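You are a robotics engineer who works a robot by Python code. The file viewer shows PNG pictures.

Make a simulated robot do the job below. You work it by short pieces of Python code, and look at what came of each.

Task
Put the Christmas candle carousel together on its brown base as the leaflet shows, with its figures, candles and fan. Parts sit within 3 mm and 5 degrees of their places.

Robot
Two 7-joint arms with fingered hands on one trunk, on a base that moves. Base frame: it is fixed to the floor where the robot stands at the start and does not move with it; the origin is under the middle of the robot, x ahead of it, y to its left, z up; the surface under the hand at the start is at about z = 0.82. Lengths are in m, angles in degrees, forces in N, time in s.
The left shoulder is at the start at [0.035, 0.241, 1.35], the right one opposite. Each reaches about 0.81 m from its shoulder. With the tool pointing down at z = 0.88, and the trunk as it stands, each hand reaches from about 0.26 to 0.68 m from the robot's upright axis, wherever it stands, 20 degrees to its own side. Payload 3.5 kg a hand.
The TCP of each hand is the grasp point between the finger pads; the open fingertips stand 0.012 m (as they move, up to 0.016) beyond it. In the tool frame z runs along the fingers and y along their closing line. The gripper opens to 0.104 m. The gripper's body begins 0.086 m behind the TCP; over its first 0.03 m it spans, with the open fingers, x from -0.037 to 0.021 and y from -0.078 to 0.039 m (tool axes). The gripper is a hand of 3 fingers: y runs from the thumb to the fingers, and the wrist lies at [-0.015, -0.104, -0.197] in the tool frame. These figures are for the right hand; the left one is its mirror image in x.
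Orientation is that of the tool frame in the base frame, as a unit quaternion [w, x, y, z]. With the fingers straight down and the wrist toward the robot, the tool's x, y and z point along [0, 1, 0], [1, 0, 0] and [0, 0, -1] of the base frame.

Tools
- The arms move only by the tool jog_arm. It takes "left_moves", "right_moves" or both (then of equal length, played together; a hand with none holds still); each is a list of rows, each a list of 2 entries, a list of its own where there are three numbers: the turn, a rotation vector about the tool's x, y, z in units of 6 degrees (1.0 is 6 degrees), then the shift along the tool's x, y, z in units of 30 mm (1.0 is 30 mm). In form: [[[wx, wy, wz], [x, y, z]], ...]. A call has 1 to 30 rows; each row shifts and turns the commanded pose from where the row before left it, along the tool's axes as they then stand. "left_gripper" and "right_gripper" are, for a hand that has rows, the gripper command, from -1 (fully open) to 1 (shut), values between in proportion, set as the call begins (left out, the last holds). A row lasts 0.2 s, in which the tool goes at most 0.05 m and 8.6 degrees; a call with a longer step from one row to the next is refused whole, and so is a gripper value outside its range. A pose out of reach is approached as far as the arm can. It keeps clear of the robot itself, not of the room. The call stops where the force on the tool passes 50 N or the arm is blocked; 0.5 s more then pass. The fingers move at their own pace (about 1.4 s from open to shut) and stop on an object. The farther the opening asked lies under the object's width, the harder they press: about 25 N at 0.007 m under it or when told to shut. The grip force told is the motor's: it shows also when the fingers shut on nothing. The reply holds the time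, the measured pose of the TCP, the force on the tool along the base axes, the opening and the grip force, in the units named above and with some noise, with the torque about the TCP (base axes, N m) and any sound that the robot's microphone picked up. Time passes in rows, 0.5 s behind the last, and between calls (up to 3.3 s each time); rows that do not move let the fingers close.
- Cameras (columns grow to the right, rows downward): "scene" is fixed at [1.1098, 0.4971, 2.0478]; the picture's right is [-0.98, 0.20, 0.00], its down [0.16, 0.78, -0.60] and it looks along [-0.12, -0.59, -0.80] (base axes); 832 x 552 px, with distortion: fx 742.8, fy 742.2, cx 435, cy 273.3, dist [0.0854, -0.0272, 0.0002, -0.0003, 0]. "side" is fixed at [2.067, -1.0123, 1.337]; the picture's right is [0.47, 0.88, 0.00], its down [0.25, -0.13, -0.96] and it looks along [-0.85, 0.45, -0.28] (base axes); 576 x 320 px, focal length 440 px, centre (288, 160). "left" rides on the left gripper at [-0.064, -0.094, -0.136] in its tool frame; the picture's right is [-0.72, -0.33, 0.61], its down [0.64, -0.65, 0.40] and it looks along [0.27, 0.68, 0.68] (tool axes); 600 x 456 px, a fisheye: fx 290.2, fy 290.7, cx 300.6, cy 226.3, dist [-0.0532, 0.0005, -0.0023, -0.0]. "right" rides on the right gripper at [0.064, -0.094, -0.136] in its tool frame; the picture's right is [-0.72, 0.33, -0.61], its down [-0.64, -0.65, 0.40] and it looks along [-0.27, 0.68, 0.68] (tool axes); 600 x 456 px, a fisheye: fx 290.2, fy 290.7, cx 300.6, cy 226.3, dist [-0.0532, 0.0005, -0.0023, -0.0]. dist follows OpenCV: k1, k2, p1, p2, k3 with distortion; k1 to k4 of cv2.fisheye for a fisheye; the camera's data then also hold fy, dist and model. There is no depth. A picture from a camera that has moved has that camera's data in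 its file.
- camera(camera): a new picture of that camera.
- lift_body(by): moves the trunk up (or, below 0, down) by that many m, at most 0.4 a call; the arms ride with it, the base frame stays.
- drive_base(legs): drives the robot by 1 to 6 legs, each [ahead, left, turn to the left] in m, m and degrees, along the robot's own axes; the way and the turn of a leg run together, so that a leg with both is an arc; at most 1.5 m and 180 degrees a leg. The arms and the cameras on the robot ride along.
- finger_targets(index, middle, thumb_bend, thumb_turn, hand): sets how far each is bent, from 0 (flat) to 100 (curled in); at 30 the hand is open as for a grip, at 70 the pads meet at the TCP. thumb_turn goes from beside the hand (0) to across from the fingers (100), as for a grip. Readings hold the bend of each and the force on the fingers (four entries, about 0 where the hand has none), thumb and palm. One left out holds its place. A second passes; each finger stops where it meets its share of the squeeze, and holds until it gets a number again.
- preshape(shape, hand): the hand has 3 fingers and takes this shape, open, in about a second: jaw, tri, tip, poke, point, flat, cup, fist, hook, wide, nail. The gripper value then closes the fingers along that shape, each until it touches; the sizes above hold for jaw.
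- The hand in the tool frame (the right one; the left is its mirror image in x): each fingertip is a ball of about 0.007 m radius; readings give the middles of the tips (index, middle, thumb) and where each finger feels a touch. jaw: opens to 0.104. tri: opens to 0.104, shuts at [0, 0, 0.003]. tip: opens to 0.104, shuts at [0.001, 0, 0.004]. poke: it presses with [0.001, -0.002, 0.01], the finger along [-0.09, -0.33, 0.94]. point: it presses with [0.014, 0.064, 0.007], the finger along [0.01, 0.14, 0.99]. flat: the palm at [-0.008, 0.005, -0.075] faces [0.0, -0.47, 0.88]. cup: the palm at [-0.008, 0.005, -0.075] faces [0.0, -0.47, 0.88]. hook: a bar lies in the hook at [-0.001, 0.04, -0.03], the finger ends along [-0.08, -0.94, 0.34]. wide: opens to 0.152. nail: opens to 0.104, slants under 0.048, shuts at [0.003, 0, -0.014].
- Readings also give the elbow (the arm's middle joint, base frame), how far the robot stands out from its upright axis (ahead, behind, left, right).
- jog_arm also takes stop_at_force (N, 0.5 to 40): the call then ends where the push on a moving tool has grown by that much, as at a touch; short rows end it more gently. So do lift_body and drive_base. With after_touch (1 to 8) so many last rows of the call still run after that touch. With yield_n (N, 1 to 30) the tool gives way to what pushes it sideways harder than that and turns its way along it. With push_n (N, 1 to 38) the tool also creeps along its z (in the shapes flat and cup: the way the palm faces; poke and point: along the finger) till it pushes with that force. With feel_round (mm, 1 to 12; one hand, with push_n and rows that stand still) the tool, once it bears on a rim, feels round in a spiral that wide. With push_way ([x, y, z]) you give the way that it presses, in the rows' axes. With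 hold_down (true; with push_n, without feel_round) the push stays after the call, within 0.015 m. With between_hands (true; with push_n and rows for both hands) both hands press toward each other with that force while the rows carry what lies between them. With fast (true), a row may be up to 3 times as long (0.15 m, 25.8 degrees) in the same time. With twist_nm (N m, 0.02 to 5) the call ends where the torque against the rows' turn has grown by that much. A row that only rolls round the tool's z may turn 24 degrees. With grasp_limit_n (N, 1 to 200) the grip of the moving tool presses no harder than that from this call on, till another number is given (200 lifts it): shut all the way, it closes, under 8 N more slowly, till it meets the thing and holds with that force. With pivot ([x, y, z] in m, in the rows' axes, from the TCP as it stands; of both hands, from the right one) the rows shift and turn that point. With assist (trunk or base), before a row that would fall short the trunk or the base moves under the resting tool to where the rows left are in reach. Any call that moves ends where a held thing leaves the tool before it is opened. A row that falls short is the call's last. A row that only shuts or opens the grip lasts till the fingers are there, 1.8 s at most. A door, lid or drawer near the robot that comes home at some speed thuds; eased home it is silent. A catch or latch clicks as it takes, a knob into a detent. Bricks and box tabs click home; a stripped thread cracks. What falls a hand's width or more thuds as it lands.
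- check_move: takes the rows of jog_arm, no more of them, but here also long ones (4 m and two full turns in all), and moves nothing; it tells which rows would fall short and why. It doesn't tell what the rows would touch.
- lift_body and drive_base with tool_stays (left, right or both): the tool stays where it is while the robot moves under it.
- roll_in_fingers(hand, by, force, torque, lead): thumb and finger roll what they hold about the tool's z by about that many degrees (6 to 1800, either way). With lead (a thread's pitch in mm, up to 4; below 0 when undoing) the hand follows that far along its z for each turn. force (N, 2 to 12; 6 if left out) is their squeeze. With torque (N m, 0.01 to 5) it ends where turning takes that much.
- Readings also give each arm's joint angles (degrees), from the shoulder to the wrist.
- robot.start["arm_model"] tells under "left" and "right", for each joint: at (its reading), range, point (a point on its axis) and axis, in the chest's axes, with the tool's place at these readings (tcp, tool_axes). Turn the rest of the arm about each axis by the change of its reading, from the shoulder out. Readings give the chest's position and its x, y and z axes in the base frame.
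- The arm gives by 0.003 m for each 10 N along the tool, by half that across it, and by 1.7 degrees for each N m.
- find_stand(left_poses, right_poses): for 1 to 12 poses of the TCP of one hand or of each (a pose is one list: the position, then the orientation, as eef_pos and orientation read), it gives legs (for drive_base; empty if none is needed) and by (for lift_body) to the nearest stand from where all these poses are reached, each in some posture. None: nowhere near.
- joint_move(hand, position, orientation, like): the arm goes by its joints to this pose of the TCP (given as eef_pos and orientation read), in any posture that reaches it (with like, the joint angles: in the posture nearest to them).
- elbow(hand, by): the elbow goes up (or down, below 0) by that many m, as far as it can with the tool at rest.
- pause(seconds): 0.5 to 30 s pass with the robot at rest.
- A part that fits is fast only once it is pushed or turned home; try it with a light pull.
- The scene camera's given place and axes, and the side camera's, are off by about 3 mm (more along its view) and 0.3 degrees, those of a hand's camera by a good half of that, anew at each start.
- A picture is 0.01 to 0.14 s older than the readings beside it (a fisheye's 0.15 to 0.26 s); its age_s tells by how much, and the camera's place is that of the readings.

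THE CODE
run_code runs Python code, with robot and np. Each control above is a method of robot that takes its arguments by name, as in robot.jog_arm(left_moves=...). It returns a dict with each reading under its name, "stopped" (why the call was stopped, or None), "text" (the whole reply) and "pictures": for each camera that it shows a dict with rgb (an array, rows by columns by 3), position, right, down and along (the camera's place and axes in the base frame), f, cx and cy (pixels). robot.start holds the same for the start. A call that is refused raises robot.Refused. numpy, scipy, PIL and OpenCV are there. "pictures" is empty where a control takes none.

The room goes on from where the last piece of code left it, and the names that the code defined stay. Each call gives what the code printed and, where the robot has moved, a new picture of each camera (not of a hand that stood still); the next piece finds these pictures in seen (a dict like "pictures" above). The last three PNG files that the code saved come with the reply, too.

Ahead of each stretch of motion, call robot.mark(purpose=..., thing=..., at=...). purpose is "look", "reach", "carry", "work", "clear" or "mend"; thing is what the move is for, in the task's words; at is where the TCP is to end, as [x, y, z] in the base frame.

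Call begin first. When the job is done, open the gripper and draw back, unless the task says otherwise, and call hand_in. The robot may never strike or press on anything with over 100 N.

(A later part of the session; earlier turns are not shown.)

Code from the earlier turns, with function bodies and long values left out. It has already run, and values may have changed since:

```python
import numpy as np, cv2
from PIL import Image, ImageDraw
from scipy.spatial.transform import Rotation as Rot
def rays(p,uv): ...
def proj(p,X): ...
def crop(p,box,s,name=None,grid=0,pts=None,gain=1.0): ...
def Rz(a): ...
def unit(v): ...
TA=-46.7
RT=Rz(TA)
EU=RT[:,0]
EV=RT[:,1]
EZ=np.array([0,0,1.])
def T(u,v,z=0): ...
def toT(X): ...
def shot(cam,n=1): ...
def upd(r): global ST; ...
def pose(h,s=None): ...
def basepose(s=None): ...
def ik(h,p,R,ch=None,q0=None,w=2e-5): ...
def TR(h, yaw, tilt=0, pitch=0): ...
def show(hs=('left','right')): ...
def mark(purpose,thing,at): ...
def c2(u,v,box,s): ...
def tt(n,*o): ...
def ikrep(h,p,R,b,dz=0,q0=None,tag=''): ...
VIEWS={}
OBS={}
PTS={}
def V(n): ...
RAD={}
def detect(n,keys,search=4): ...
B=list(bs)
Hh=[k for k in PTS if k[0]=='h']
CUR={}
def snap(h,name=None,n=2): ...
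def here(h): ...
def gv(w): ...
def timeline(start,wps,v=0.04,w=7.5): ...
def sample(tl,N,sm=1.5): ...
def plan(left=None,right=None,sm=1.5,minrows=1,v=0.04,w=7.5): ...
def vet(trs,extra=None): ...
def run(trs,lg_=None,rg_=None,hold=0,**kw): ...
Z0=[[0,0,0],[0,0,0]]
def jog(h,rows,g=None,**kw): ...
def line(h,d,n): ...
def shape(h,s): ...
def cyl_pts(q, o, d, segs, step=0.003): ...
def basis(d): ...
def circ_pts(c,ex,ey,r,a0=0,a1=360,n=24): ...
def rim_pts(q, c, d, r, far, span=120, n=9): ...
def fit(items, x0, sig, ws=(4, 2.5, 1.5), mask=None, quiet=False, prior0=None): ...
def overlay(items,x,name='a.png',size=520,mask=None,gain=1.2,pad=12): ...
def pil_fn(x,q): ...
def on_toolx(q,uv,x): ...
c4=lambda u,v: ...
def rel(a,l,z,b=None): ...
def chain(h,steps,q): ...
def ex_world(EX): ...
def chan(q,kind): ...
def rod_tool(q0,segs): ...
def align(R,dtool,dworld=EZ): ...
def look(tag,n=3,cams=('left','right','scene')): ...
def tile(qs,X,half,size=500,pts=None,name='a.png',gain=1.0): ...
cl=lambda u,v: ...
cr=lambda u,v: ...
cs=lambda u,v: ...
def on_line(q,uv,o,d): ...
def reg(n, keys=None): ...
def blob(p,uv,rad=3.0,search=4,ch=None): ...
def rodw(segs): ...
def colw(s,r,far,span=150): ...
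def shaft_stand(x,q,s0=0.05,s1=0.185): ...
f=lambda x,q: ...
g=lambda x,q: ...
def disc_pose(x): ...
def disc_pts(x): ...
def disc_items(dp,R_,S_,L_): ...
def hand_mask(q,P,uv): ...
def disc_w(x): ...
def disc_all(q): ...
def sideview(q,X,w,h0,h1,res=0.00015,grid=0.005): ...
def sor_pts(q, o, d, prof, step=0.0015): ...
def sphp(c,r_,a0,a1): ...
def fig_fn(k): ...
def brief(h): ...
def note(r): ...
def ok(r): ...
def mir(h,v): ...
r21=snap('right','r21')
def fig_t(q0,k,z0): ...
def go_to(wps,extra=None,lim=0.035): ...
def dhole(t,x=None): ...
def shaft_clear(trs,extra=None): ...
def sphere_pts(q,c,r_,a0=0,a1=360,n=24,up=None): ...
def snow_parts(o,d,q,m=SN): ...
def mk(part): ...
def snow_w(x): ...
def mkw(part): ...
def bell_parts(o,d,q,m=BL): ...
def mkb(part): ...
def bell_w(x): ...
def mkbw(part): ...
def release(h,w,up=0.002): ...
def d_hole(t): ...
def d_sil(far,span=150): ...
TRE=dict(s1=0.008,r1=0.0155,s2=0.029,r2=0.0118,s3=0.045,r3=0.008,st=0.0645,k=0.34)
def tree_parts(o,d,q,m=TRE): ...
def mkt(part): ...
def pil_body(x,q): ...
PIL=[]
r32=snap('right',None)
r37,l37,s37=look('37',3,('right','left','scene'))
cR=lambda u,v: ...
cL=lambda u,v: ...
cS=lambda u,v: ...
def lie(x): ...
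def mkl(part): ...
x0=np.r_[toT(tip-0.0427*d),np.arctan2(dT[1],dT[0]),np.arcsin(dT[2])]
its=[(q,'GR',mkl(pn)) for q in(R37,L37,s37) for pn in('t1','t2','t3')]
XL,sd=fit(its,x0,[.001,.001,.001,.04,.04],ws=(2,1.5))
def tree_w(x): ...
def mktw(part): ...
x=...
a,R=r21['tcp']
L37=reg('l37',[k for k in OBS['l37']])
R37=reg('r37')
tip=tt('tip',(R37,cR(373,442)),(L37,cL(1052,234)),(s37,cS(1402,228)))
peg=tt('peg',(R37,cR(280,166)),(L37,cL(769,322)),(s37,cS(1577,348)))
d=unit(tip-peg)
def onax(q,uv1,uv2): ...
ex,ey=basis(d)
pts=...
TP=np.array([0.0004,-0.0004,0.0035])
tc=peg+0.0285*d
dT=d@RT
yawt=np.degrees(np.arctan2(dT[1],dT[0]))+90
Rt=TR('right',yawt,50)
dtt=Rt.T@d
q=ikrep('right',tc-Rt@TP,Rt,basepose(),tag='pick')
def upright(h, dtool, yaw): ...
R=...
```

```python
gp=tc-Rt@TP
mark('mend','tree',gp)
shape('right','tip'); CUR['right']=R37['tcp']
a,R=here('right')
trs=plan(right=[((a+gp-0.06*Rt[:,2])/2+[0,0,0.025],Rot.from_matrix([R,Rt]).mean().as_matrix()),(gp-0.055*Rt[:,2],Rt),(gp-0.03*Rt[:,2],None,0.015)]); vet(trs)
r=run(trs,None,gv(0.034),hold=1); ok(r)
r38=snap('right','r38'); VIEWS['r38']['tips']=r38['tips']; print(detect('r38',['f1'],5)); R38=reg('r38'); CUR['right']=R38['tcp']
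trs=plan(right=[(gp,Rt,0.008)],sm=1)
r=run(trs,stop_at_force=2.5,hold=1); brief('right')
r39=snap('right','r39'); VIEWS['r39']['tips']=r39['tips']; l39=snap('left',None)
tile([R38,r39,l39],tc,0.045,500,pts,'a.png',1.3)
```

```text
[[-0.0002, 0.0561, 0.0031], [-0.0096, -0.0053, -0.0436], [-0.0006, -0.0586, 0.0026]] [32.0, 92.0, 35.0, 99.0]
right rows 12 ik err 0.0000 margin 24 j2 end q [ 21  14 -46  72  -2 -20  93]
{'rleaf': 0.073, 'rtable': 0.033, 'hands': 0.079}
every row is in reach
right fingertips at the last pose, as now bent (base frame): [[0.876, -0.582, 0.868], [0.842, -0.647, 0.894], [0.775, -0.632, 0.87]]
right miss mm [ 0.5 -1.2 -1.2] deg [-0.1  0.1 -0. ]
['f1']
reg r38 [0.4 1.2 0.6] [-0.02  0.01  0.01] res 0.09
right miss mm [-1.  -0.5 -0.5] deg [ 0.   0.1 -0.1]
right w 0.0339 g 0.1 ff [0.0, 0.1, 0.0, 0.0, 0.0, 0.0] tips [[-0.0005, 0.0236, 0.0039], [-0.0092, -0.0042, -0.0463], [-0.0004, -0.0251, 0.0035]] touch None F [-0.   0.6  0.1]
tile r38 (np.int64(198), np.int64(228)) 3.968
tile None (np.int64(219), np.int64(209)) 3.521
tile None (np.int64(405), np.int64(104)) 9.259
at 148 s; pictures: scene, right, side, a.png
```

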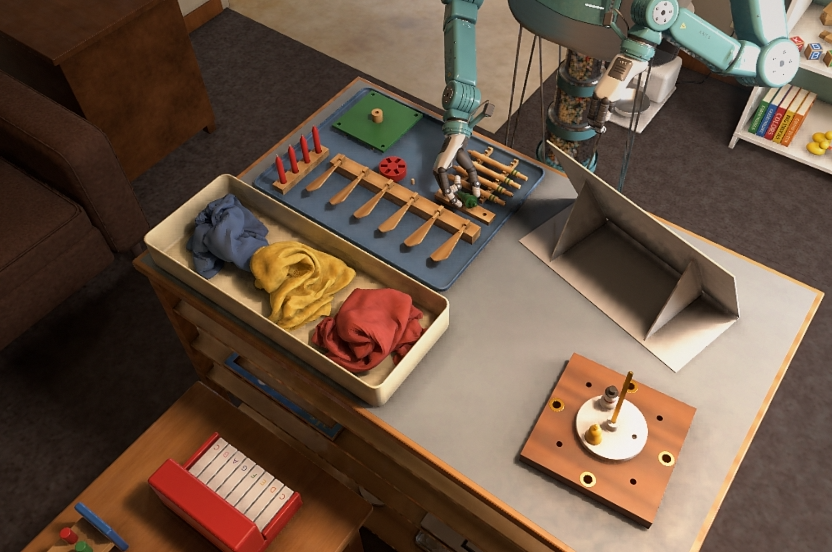

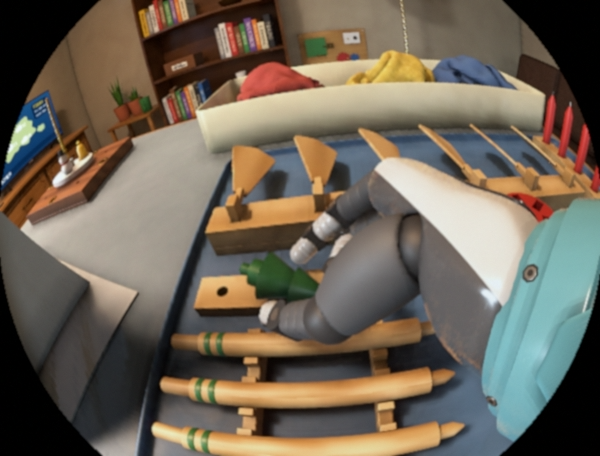

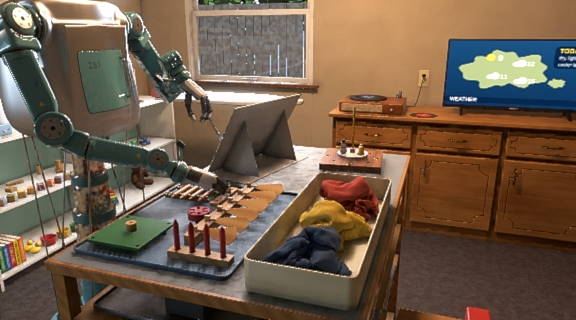

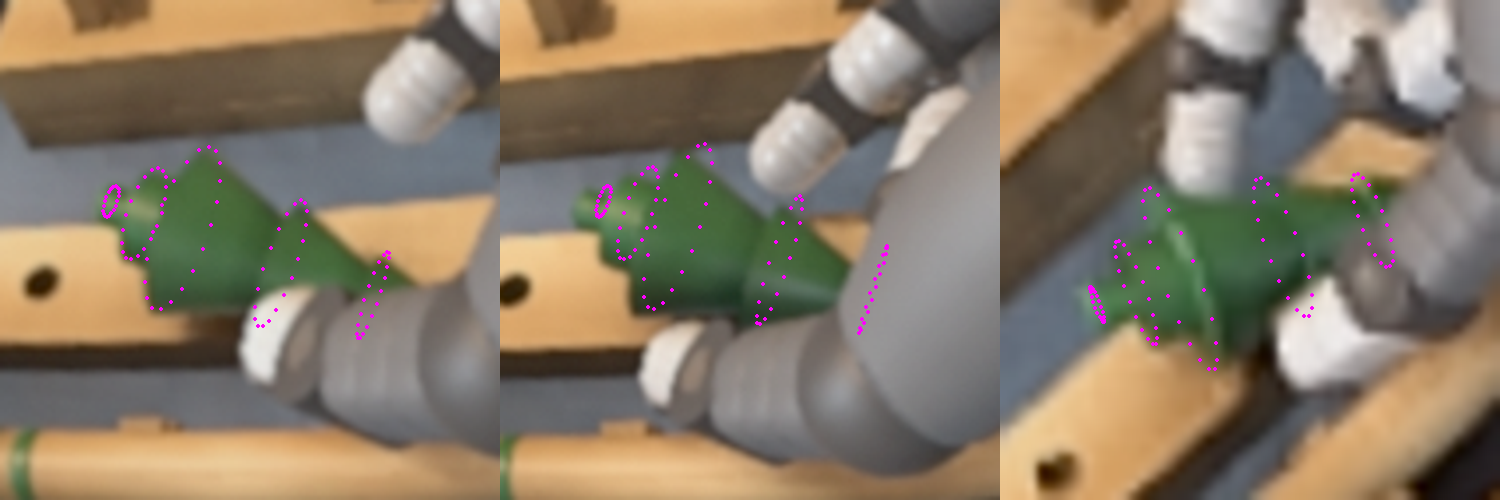

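```python
print(detect('r39',['f1'],7)); R39=reg('r39'); a,R=R39['tcp']; e=R.T@(tc-a)-TP; print('off',e)
CUR['right']=(a,R)
if np.abs(e[[0,2]]).max()>0.0015:
    r=jog('right',line('right',R@(e*[1,0,1]),1)); a=a+R@(e*[1,0,1])
r=jog('right',[Z0],1,grasp_limit_n=8); brief('right')
r40=snap('right',None)
CUR['right']=(a,R)
trs=plan(right=[(a+[0,0,0.03],None,0.01)])
r=run(trs,hold=3); brief('right')
r41=snap('right',None); l41=snap('left',None)
A=np.hstack([np.array(crop(q,(220,220,350,350),4,None,0,None,1.3)) for q in(r40,r41)]+[np.array(crop(l41,(395,85,460,150),8,None,0,None,1.3))]); Image.fromarray(A).save('a.png')
```

```text
['f1']
reg r39 [ 2.5  1.1 -0.6] [-0.01 -0.01  0.  ] res 0.12
off [ 0.0007 -0.0009  0.0004]
right w 0.0181 g 6.9 ff [5.1, 0.1, 0.0, 0.0, 5.2, 0.1] tips [[-0.0001, 0.0159, 0.004], [-0.0088, -0.0028, -0.0519], [-0.0005, -0.0147, 0.0026]] touch [[0.0014, 0.012, 0.0036], None, [0.0001, -0.0099, 0.0025]] F [ 0.1 -0.1  0.2]
right miss mm [-1.9 -1.1 -1.8] deg [-0.   0.  -0.1]
right w 0.0179 g 8.1 ff [6.9, 0.1, 0.0, 0.0, 7.0, 0.1] tips [[0.0012, 0.016, 0.0039], [-0.0078, -0.0017, -0.0584], [-0.0005, -0.0147, 0.0026]] touch [[0.002, 0.0121, 0.0041], None, [0.0015, -0.0101, 0.0036]] F [ 0.1  0.5 -0.3]
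at 152 s; pictures: scene, right, side, a.png
```

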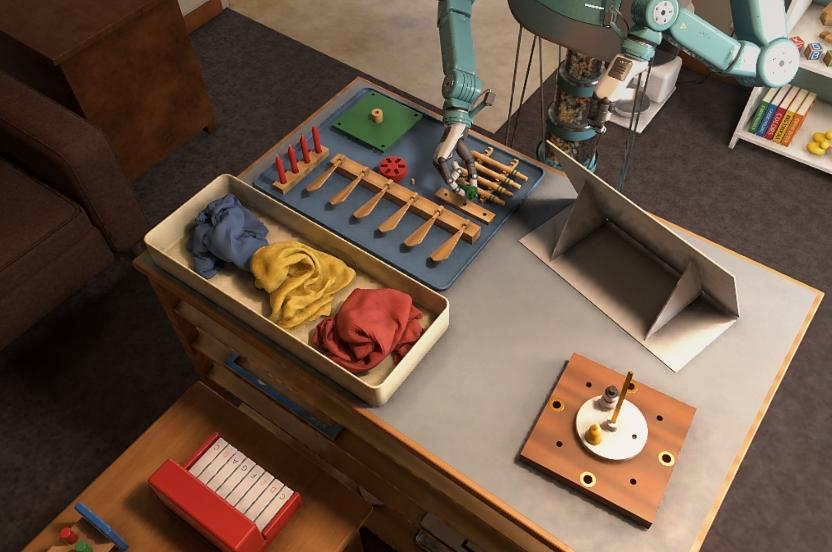

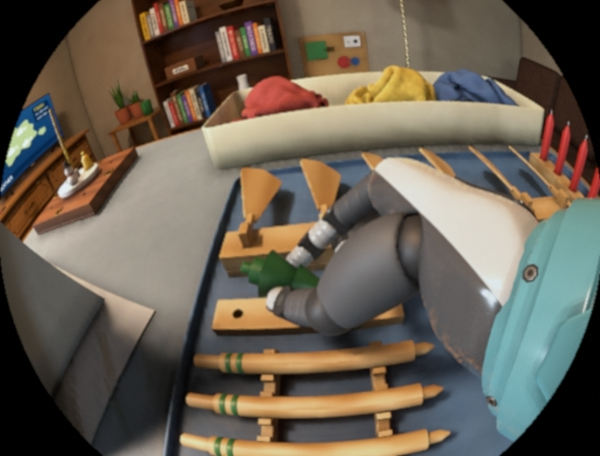

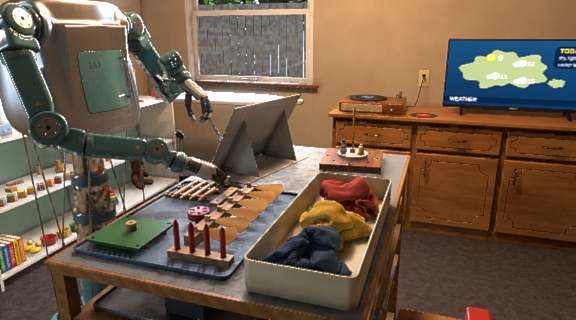

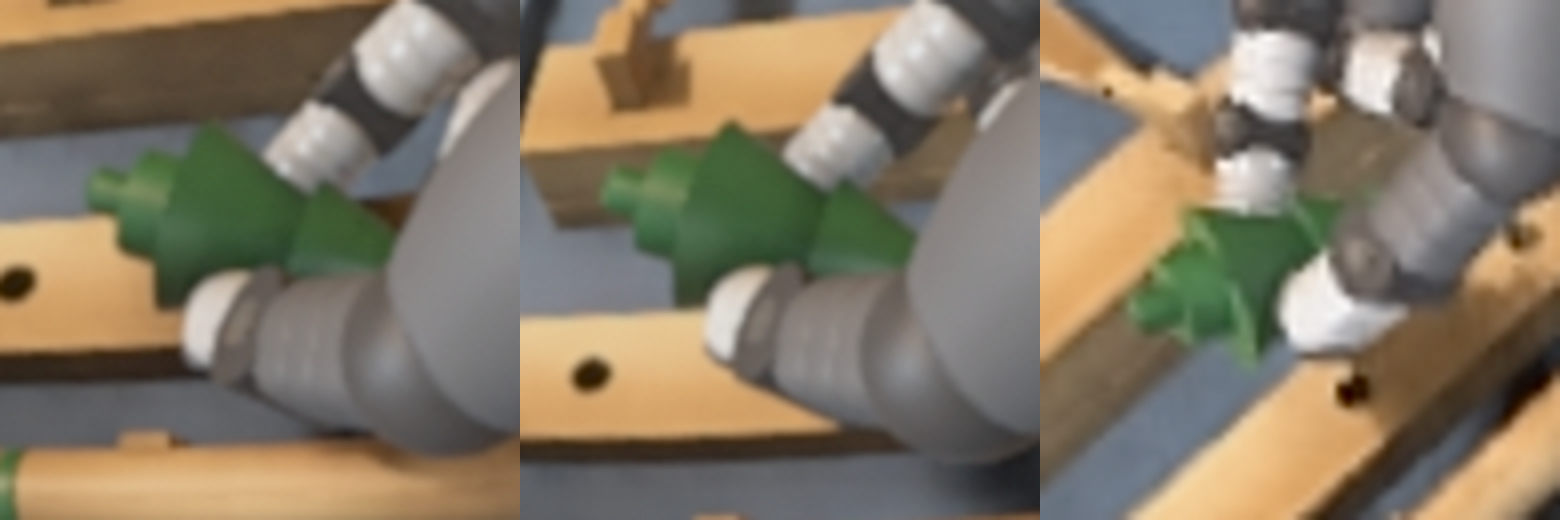

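```python
a,R=here('right')
trs=plan(right=[(a+[0,0,0.04]+0.02*EU,None,0.03),(rel(0.43,-0.17,1.04),upright('right',dtt,160))])
vet(trs)
mark('carry','tree',trs['right'][-1][0])
r=run(trs); ok(r); brief('right')
Rs=TR('left',89.3,0,26); sp=T(0.725,0.0856,0.8436); PG=np.array([0.002,0.0003,0.0035])
gp=sp-Rs@PG
trs=plan(left=[(gp-0.07*Rs[:,2],Rs),(gp-0.018*Rs[:,2],None,0.02)])
vet(trs)
mark('reach','pillar',gp)
r=run(trs,gv(0.0168),hold=1); ok(r)
l42=snap('left','l42',2); VIEWS['l42']['tips']=l42['tips']; print(detect('l42',['f3','r225'],4)); L42=reg('l42'); CUR['left']=L42['tcp']
x,sd=fit([(L42,'RB',pil_body)],PIL[0],[.001,.0005,.004,.0002],mask=hand_mask); print(x,x-PIL[0])
trs=plan(left=[(T(0.725,x[0],x[1])-Rs@PG,Rs,0.005)],sm=1)
r=run(trs,stop_at_force=3); brief('left'); ok(r)
r=jog('left',[Z0],gv(0.0068)); brief('left')
l43=snap('left',None,2); r43=snap('right',None,2)
A=np.hstack([np.array(crop(q,b,3,None,0,None,1.2)) for q,b in((l42,(230,190,410,370)),(l43,(230,190,410,370)),(r43,(200,200,380,380)))]); Image.fromarray(A).save('a.png')
```

```text
right rows 20 ik err 0.0000 margin 11 j4 end q [ 53  57 -89 133 -10 -56  15]
{'rtable': 0.043}
every row is in reach
right fingertips at the last pose, as now bent (base frame): [[0.862, -0.755, 1.037], [0.827, -0.79, 1.081], [0.874, -0.784, 1.038]]
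right miss mm [ 0.5  0.8 -0.7] deg [-0.1 -0.3  0.2]
right w 0.0161 g 7.5 ff [7.3, 0.1, 0.0, 0.0, 7.2, 0.1] tips [[0.0012, 0.016, 0.0039], [-0.0078, -0.0017, -0.0584], [0.0001, -0.0153, 0.003]] touch [[0.0014, 0.0123, 0.0043], None, [0.0013, -0.0105, 0.003]] F [-0.5  1.   0.7]
left rows 11 ik err 0.0000 margin 0 j4 end q [  9   6 -65  87 -54 -64  83]
{'lleaf': 0.07, 'ltable': 0.025}
every row is in reach
left fingertips at the last pose, as now bent (base frame): [[0.742, -0.687, 0.866], [0.732, -0.674, 0.866], [0.716, -0.703, 0.852]]
left miss mm [-0.6  0.   1. ] deg [-0.1 -0.   0.1]
['f3']
reg l42 [0.3 0.4 1.1] [-0.03 -0.01  0.  ] res 0.09
fit ['26/50 0.09']
[ 0.0845  0.843  -0.0059  0.0068] [-0.0011 -0.0004  0.0094 -0.0002]
left miss mm [ 0.9 -1.1 -1.7] deg [-0.2 -0.1  0.1]
left w 0.0155 g 0.0 ff [0.1, 0.1, 0.1, 0.0, 0.0, 0.0] tips [[-0.0058, 0.015, 0.0044], [0.0103, 0.0152, 0.0042], [-0.0003, -0.0159, 0.0038]] touch None F [0.8 0.7 0.6]
left w 0.011 g 19.0 ff [12.8, 6.1, 0.1, 0.0, 18.0, 0.0] tips [[-0.0072, 0.0111, 0.0048], [0.011, 0.0119, 0.0038], [0.0, -0.0116, 0.0015]] touch [[-0.0072, 0.0074, 0.0032], [0.0111, 0.0074, 0.0022], [0.0003, -0.0064, 0.0017]] F [-0.1  0.3 -0.3]
at 161 s; pictures: scene, right, left, side, a.png
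```

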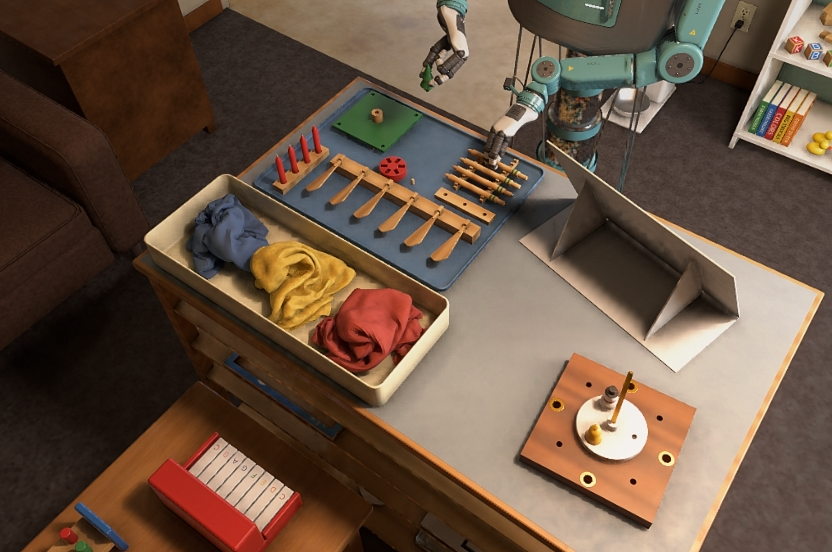

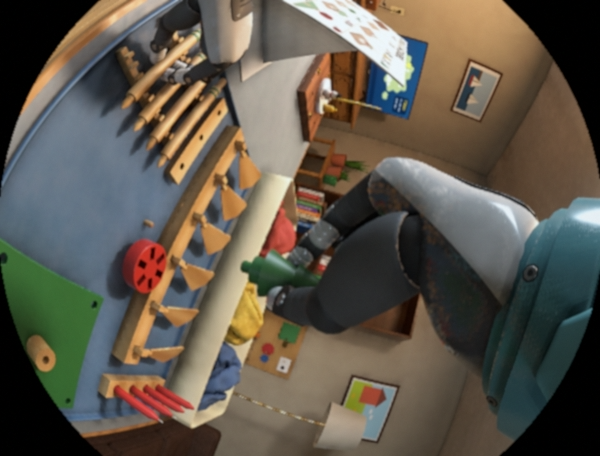

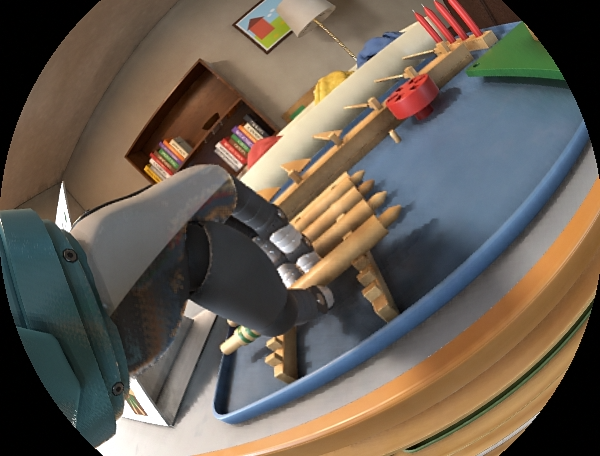

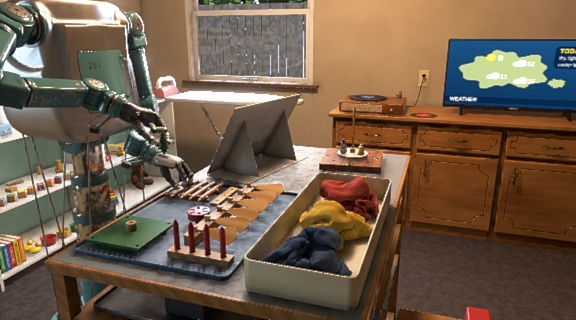

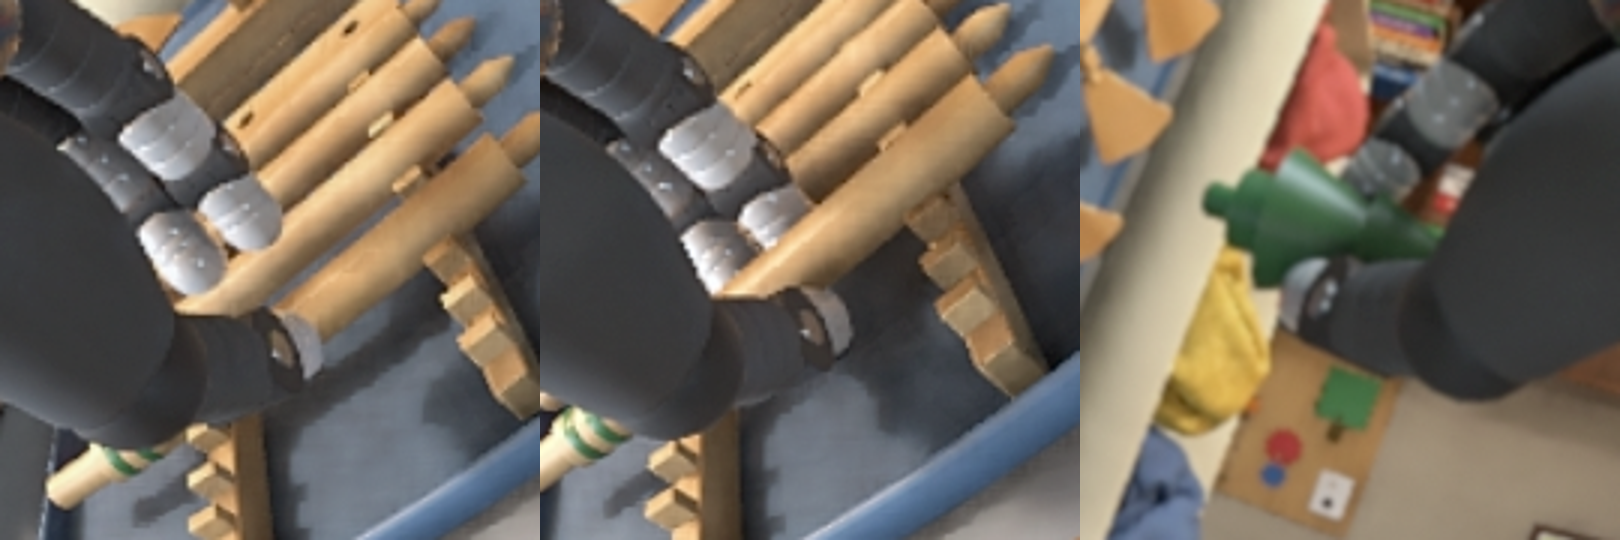

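```python
a,R=here('left')
trs=plan(left=[(a+[0,0,0.025]-0.003*EV,None,0.012),(a+[0,0,0.08]-0.012*EV,None,0.03),(rel(0.37,0.06,1.06),TR('left',112,90))])
EXP={'left':[([x_,0,0.003],0.008) for x_ in np.linspace(-0.075,0.089,8)]}
vet(trs,EXP)
mark('carry','pillar',trs['left'][-1][0])
r=run(trs); ok(r); brief('left')
l44=snap('left',None,2)
bQ=np.array([-0.275,0.60,0])
mark('carry','tree and pillar',rel(0.43,-0.17,1.04,bQ))
go_to([(-0.2,-0.42,90),bQ],ex_world(EXP)); brief('left'); brief('right')
l45=snap('left',None,2); r45=snap('right',None,2)
A=np.hstack([np.array(crop(q,b,2.5,None,0,None,1.2)) for q,b in((l44,(200,170,440,390)),(l45,(200,170,440,390)),(r45,(180,170,400,390)))]); Image.fromarray(A).save('a.png')
```

```text
left rows 18 ik err 0.0000 margin 23 j4 end q [-18  22 -24 118 -27   1 127]
{'lleaf': 0.069, 'ltable': 0.009, 'hands': 0.057}
every row is in reach
left fingertips at the last pose, as now bent (base frame): [[0.67, -0.637, 1.067], [0.671, -0.636, 1.049], [0.659, -0.657, 1.06]]
left miss mm [-1.7 -0.5 -0.2] deg [ 0.5  0.1 -0.1]
left w 0.0104 g 12.8 ff [6.8, 3.5, 0.1, 0.0, 10.5, 0.0] tips [[-0.0072, 0.0111, 0.0048], [0.0106, 0.0118, 0.0034], [0.0, -0.0116, 0.0015]] touch [[-0.0057, 0.007, 0.0032], [0.0115, 0.0068, 0.0015], [0.0002, -0.0056, 0.002]] F [ 0.3 -0.8 -0.3]
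{'base': 0.025, 'leftleaf': 0.066, 'rightleaf': 0.057}
{'cut short': 'leg 2'}
base [-0.27   0.594 -0.7  ]
left w 0.0098 g 11.5 ff [7.7, 3.7, 0.0, 0.0, 11.4, 0.0] tips [[-0.0062, 0.0116, 0.0037], [0.0106, 0.0117, 0.0036], [-0.0012, -0.011, 0.0019]] touch [[-0.0054, 0.0068, 0.0027], [0.0108, 0.0071, 0.0027], [-0.001, -0.0058, 0.0018]] F [ 0.2 -0.6 -0.1]
right w 0.0169 g 8.3 ff [7.1, 0.0, 0.1, 0.0, 7.1, 0.1] tips [[0.0012, 0.016, 0.0039], [-0.0078, -0.0017, -0.0584], [0.0001, -0.0153, 0.003]] touch [[0.0001, 0.0117, 0.004], None, [0.0014, -0.0095, 0.0034]] F [ 0.3 -0.3 -0.4]
at 176 s; pictures: scene, right, left, side, a.png
```

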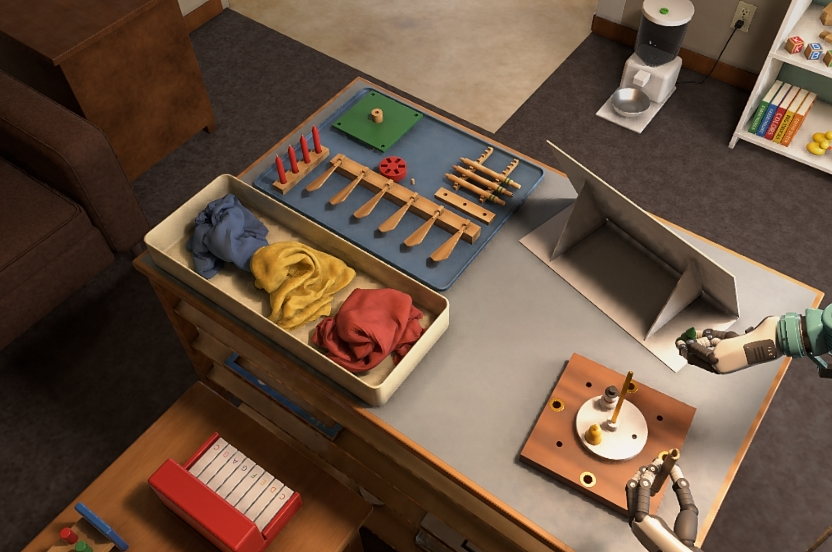

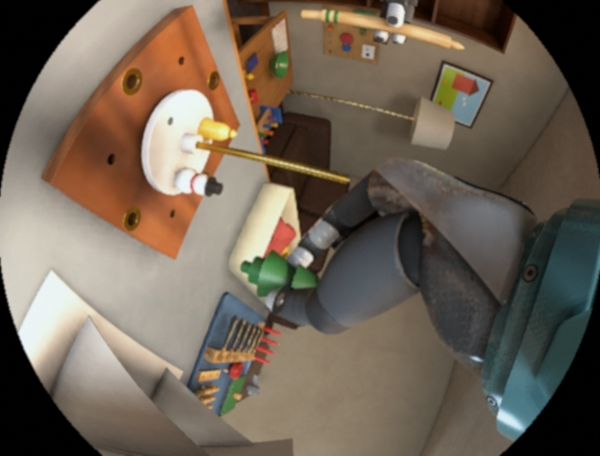

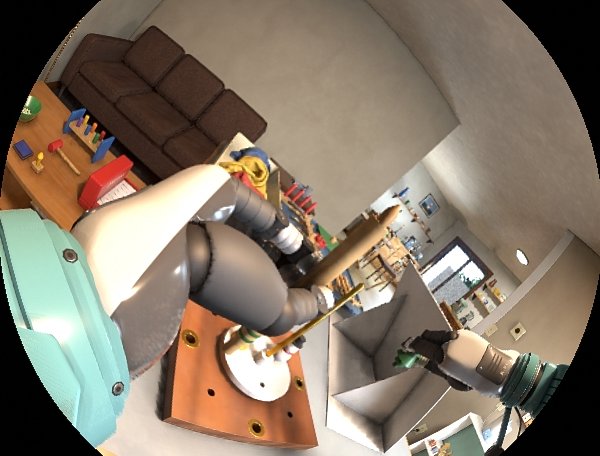

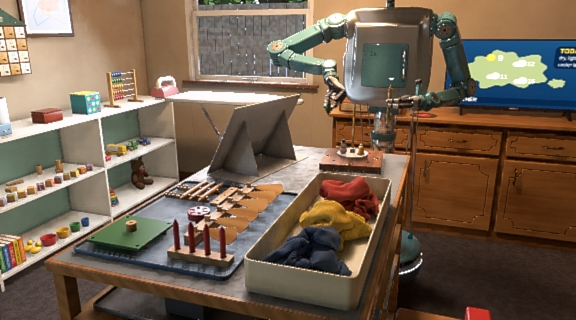

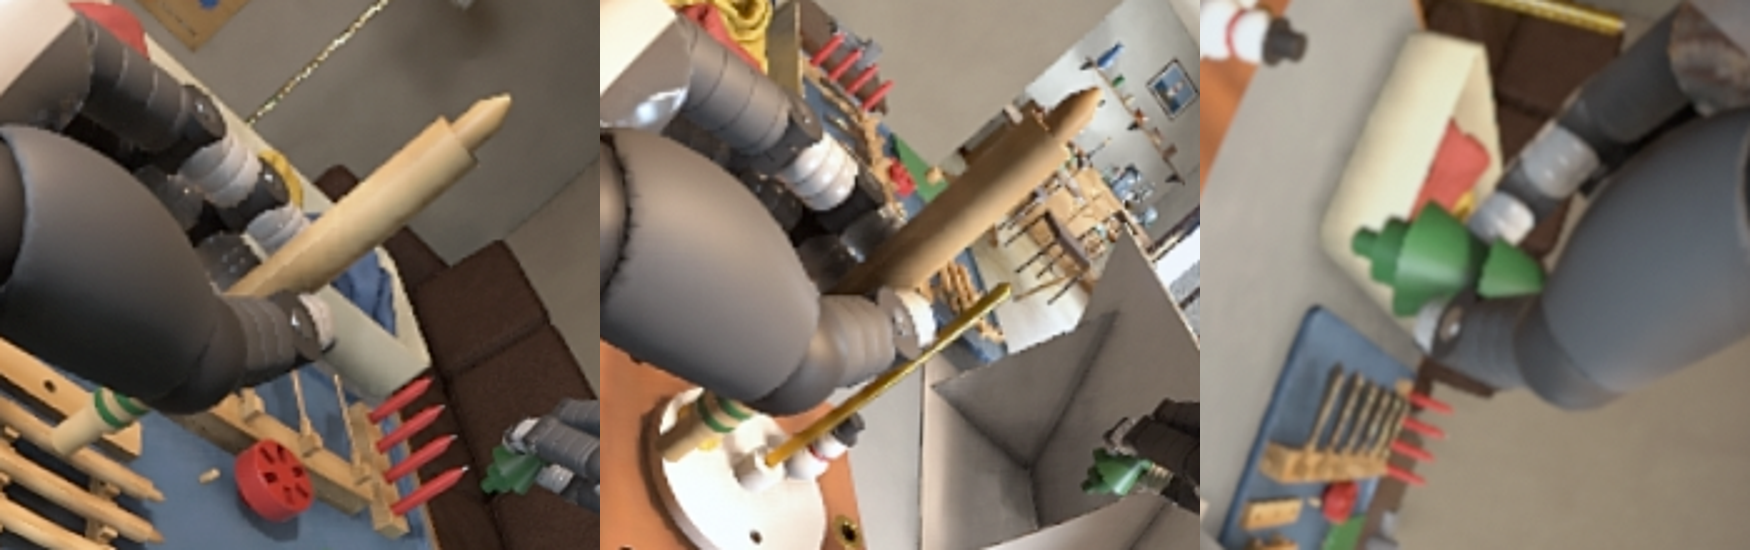

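```python
mark('carry','tree',T(0.164,0.529,0.91))
r=upd(robot.lift_body(by=-0.07)); note(r); CUR.clear(); ok(r); show()
snap('left',None,1); snap('right',None,1)
HT=T(0.1641,0.5298,0.868); ftt=TP-0.0215*dtt
Rh=upright('right',dtt,72); ph=HT-Rh@ftt
trs=plan(right=[(ph+[0,0,0.05]-0.015*EU,Rh,0.03),(ph+[0,0,0.017],None,0.012)],left=[(T(0.15,0.675,0.975),TR('left',22,90))]); vet(trs,EXP); shaft_clear(trs)
r=run(trs,hold=2); ok(r); brief('right')
l46,r46,s46=look('46')
print(detect('r46',['bp3','bp4','bp2'],5),detect('l46',['bp3','bp4'],4))
tile([r46,l46,s46],HT+[0,0,0.025],0.06,600,np.array([HT]+[PTS[k] for k in B[1:5]]),'a.png',1.2)
```

```text
t 177.2 stop None base [-0.27   0.594 -0.7  ] chest z 1.282
left [0.1013 0.6542 0.9901] y [0.935 0.355 0.004] z [ 0.355 -0.935  0.001] w 0.0105 g 13.7 F [-0.   0.3  0.1] q [-18  23 -24 119  13   2  87]
right [0.1594 0.4195 0.9707] y [ 0.358  0.934 -0.004] z [ 0.747 -0.289 -0.599] w 0.0182 g 3.5 F [ 0.1  0.4 -1.2] q [ 26  54 -59 135  -5 -55  -5]
left rows 9 ik err 0.0000 margin 25 j4 end q [-10  25 -25 111  16   4  90]
right rows 9 ik err 0.0000 margin 9 j4 end q [ 25  31 -67 119 -18 -56  -7]
{'ltable': 0.058, 'rtable': 0.074, 'hands': 0.054}
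every row is in reach
left fingertips at the last pose, as now bent (base frame): [[0.774, 0.129, 0.981], [0.775, 0.129, 0.964], [0.755, 0.14, 0.976]]
right fingertips at the last pose, as now bent (base frame): [[0.685, 0.034, 0.906], [0.65, 0.067, 0.949], [0.657, 0.021, 0.905]]
shaft clearance {'left': np.float64(0.136), 'right': np.float64(0.019)}
left miss mm [ 0.6 -0.5 -0.8] deg [-0.  -0.2 -0.1]
right miss mm [-0.2 -1.3 -2.5] deg [-0.1  0.1  0.1]
right w 0.0181 g 3.2 ff [3.6, 0.0, 0.0, 0.1, 3.5, 0.0] tips [[-0.0002, 0.0153, 0.004], [-0.0081, -0.0033, -0.0551], [-0.0001, -0.0146, 0.0029]] touch [[-0.0004, 0.0112, 0.0046], None, [0.0009, -0.0097, 0.0028]] F [ 0.1 -0.  -0.2]
['bp3', 'bp4', 'bp2'] ['bp3', 'bp4']
tile r46 (np.int64(179), np.int64(185)) 3.333
tile l46 (np.int64(296), np.int64(339)) 6.0
tile s46 (np.int64(598), np.int64(392)) 7.692
at 180 s; pictures: scene, right, left, side, a.png
```

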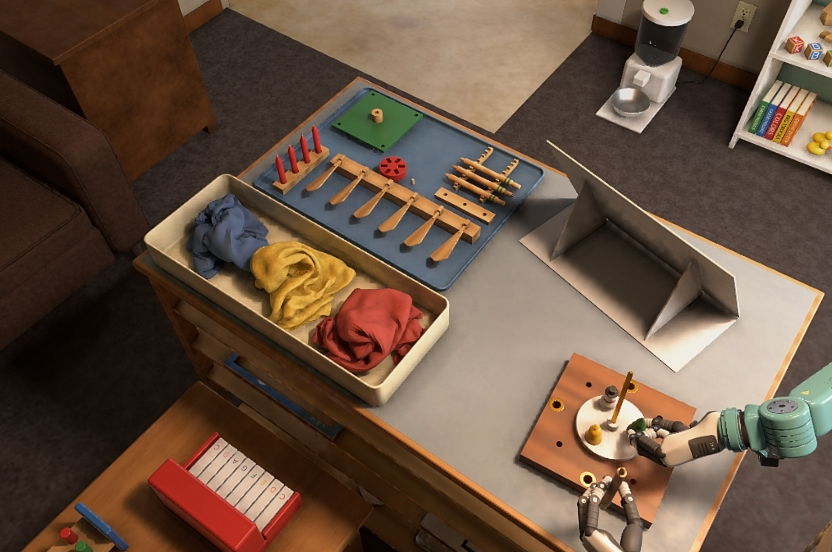

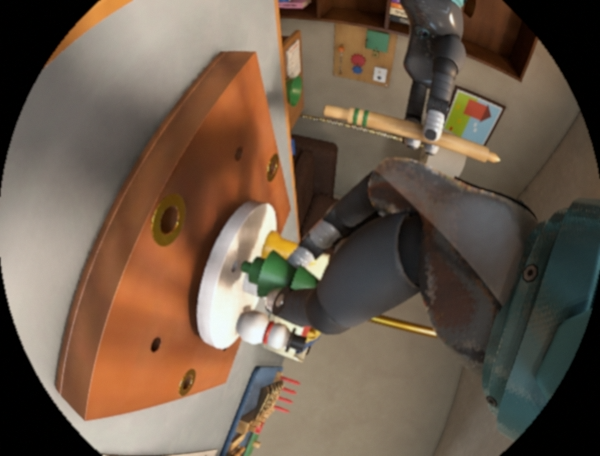

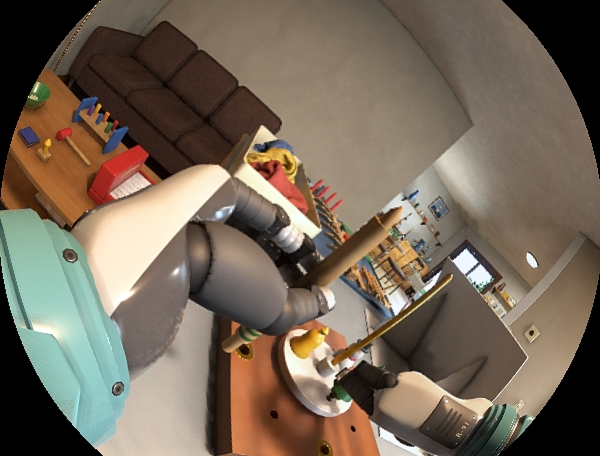

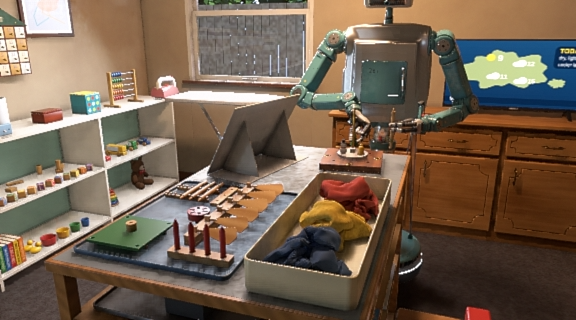

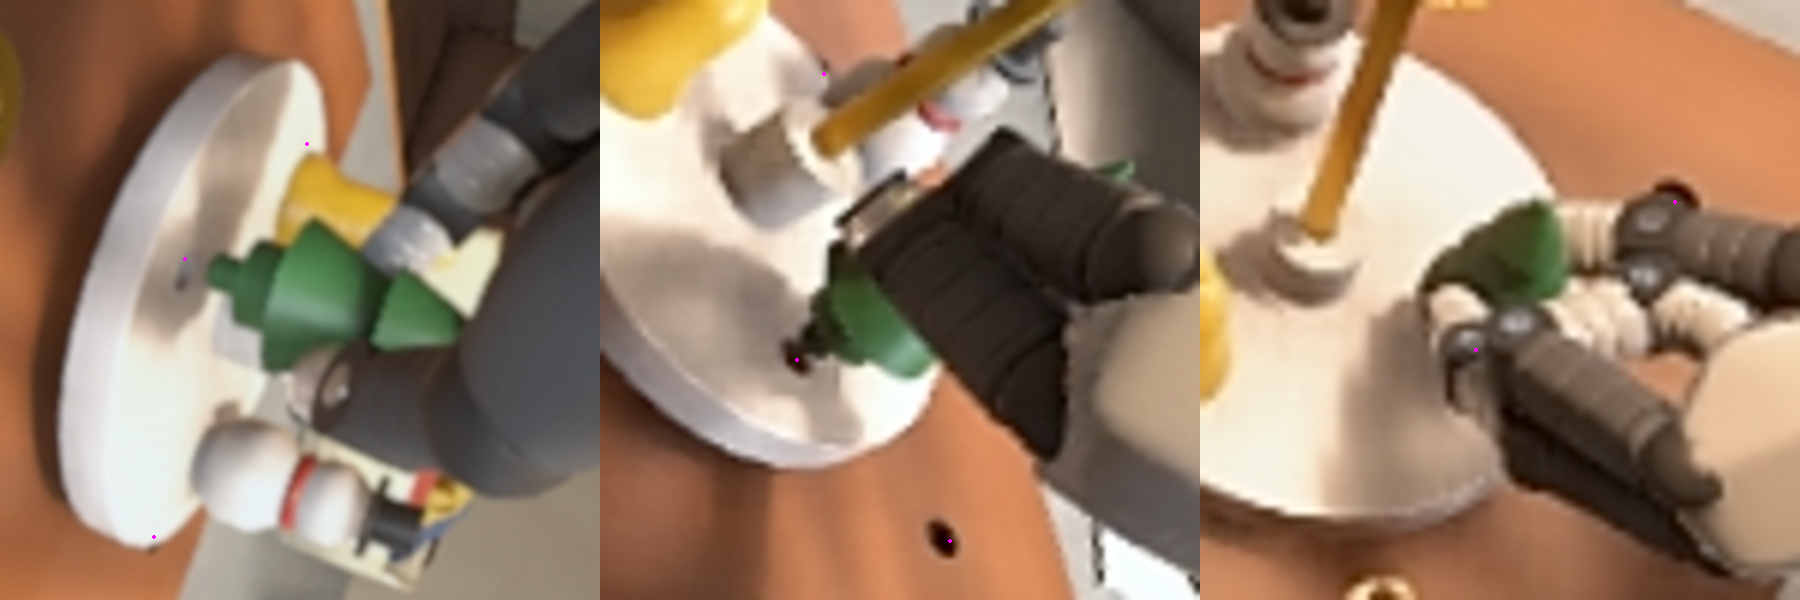

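```python
OBS['r46'].pop('bp2',None)
R46=reg('r46'); L46=reg('l46')
A=np.hstack([np.array(crop(R46,(222,240,302,320),8,None,10,None,1.3)),np.array(crop(L46,(318,365,368,415),12.8,None,10,None,1.5))]); Image.fromarray(A).save('a.png')
```

```text
reg r46 [-0.5  0.4 -0.3] [-0.01  0.05  0.15] res 0.28
reg l46 [-0.8 -1.2  0.6] [ 0.   -0.03 -0.03] res 0.08
at 180 s; pictures: a.png
```

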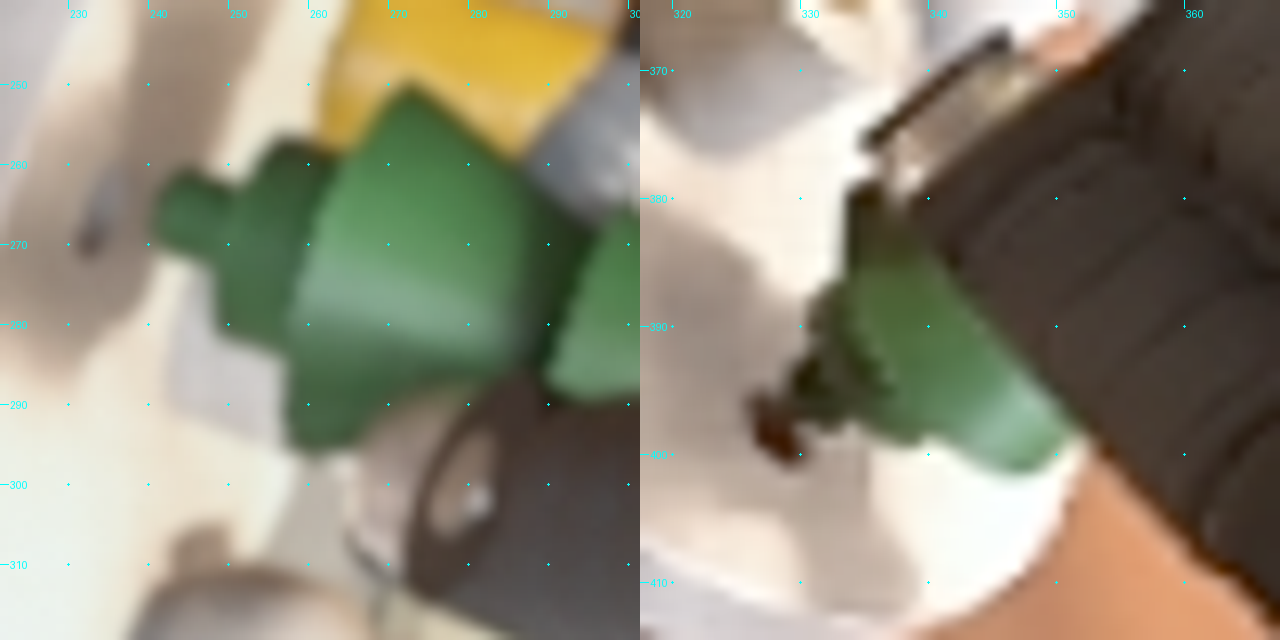

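```python
cR=lambda u,v:c2(u,v,(222,240),8); cL=lambda u,v:c2(u-640,v,(318,365),12.8)
hole=tt('hole',(R46,cR(100,215)),(L46,cL(776,428)))
pe=tt('peg end',(R46,cR(168,208)),(L46,cL(806,398)))
rim=tt('rim1',(R46,cR(357,266)),(L46,cL(945,328)))
tp=tt('tip',(L46,c2(1132-600,163,(296,339),6)),(s46,c2(1545-1200,202,(598,392),7.692)))
print(unit(rim-pe)@RT,unit(tp-pe)@RT,np.linalg.norm(tp-pe))
TRE.update(s1=0.008,r1=0.0157,s2=0.0275,r2=0.0113,k=0.37)
def tpart(part):
    def fn(x,q):
        d=unit(EZ+x[3]*EU+x[4]*EV); o=T(*x[:3])
        if part=='peg': return cyl_pts(q,o,d,[(-0.0055,-0.002,.003,.003)],0.001)
        if part=='end': return rim_pts(q,o-0.0085*d,d,0.0022,False,80,4)
        if part=='drum': return cyl_pts(q,o,d,[(0.001,0.004,.0082,.0082)],0.001)
        return tree_parts(o,d,q)[part]
    return fn
d0=unit(tp-pe); x0=np.r_[toT(pe+0.008*d0),(d0@RT)[:2]]
its=[(R46,'-R',tpart(p_)) for p_ in('peg','end','drum')]+[(R46,'GR',tpart(p_)) for p_ in('t1','t2','rim')]+[(L46,'-R',tpart('peg')),(L46,'-R',tpart('drum')),(L46,'GR',tpart('rim')),(s46,'GR',tpart('t3'),0.7)]
x,sd=fit(its,x0,[.001,.001,.001,.03,.03],ws=(2,1.5),mask=hand_mask); print(x0,x,sd,'foot-hole',x[:3]-toT(hole))
overlay(its,x,'a.png',420,hand_mask,1.4,8)
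```

```text
hole [0.1645 0.528  0.8684] [[-0.1, -0.1], [0.1, -0.1]]
peg end [0.1644 0.5304 0.8737] [[-0.1, -0.1], [0.0, -0.0]]
rim1 [0.164  0.5311 0.8897] [[-0.7, -0.6], [0.5, -0.3]]
tip [0.1642 0.5321 0.9441] [[-0.3, -0.2], [0.2, -0.0]]
[-0.0262  0.0442  0.9987] [-0.0031  0.023   0.9997] 0.07043366419717986
fit ['3/8 1.12', '4/4 0.26', '4/8 0.59', '6/12 0.34', '2/10 0.29', '9/16 0.64', '3/8 1.25', '4/8 0.51', '10/16 0.40', '7/14 0.77']
[ 0.1644  0.5306  0.8817 -0.0031  0.023 ] [0.1636 0.53   0.8824 0.0176 0.0185] [0.0002 0.0001 0.0001 0.0079 0.0077] foot-hole [-0.0008  0.002   0.0139]
at 180 s; pictures: a.png
```

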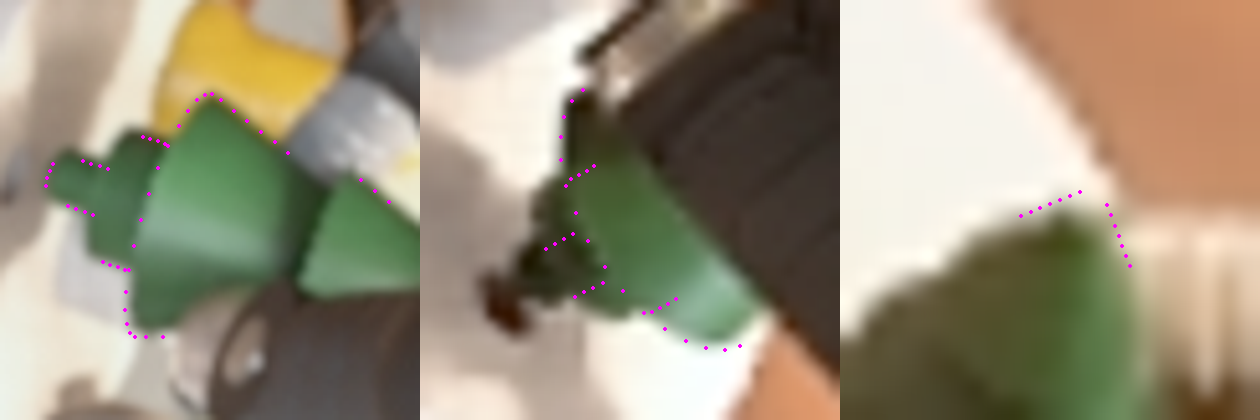

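```python
a,R=R46['tcp']; CUR['right']=(a,R); d=unit(EZ-0.005*EU+0.026*EV); dt=R.T@d; ft=R.T@(pe+0.008*d-a)
Rh=align(R,dt); ph=hole-Rh@ft
trs=plan(right=[(ph+[0,0,0.0115],Rh,0.0015),(ph-[0,0,0.006],None,0.002)],w=2.5,sm=1)
mark('carry','tree',ph)
r=run(trs,stop_at_force=2.5); brief('right'); p_,R_n=pose('right'); print('foot-hole',(p_+R_n@ft-hole)@RT)
l47,r47,s47=look('47')
tile([r47,l47],hole+[0,0,0.012],0.035,550,np.array([hole]),'a.png',1.3)
```

```text
right miss mm [-1.1 -0.4  3.3] deg [-0.4 -0.2  0.1]
STOPPED stopped in row 13 (right hand): the force on the tool changed by as much as was asked; the
right w 0.0163 g 4.5 ff [4.2, 0.0, 0.0, 0.0, 3.9, 0.1] tips [[-0.0002, 0.0153, 0.004], [-0.0081, -0.0033, -0.0551], [-0.0008, -0.016, 0.0034]] touch [[0.0013, 0.0105, 0.004], None, [-0.0003, -0.0091, 0.0032]] F [-1.4  0.5  1.9]
foot-hole [-0.001  -0.0006 -0.0027]
tile r47 (np.int64(220), np.int64(222)) 5.093
tile l47 (np.int64(309), np.int64(365)) 9.483
at 183 s; pictures: scene, right, side, a.png
```

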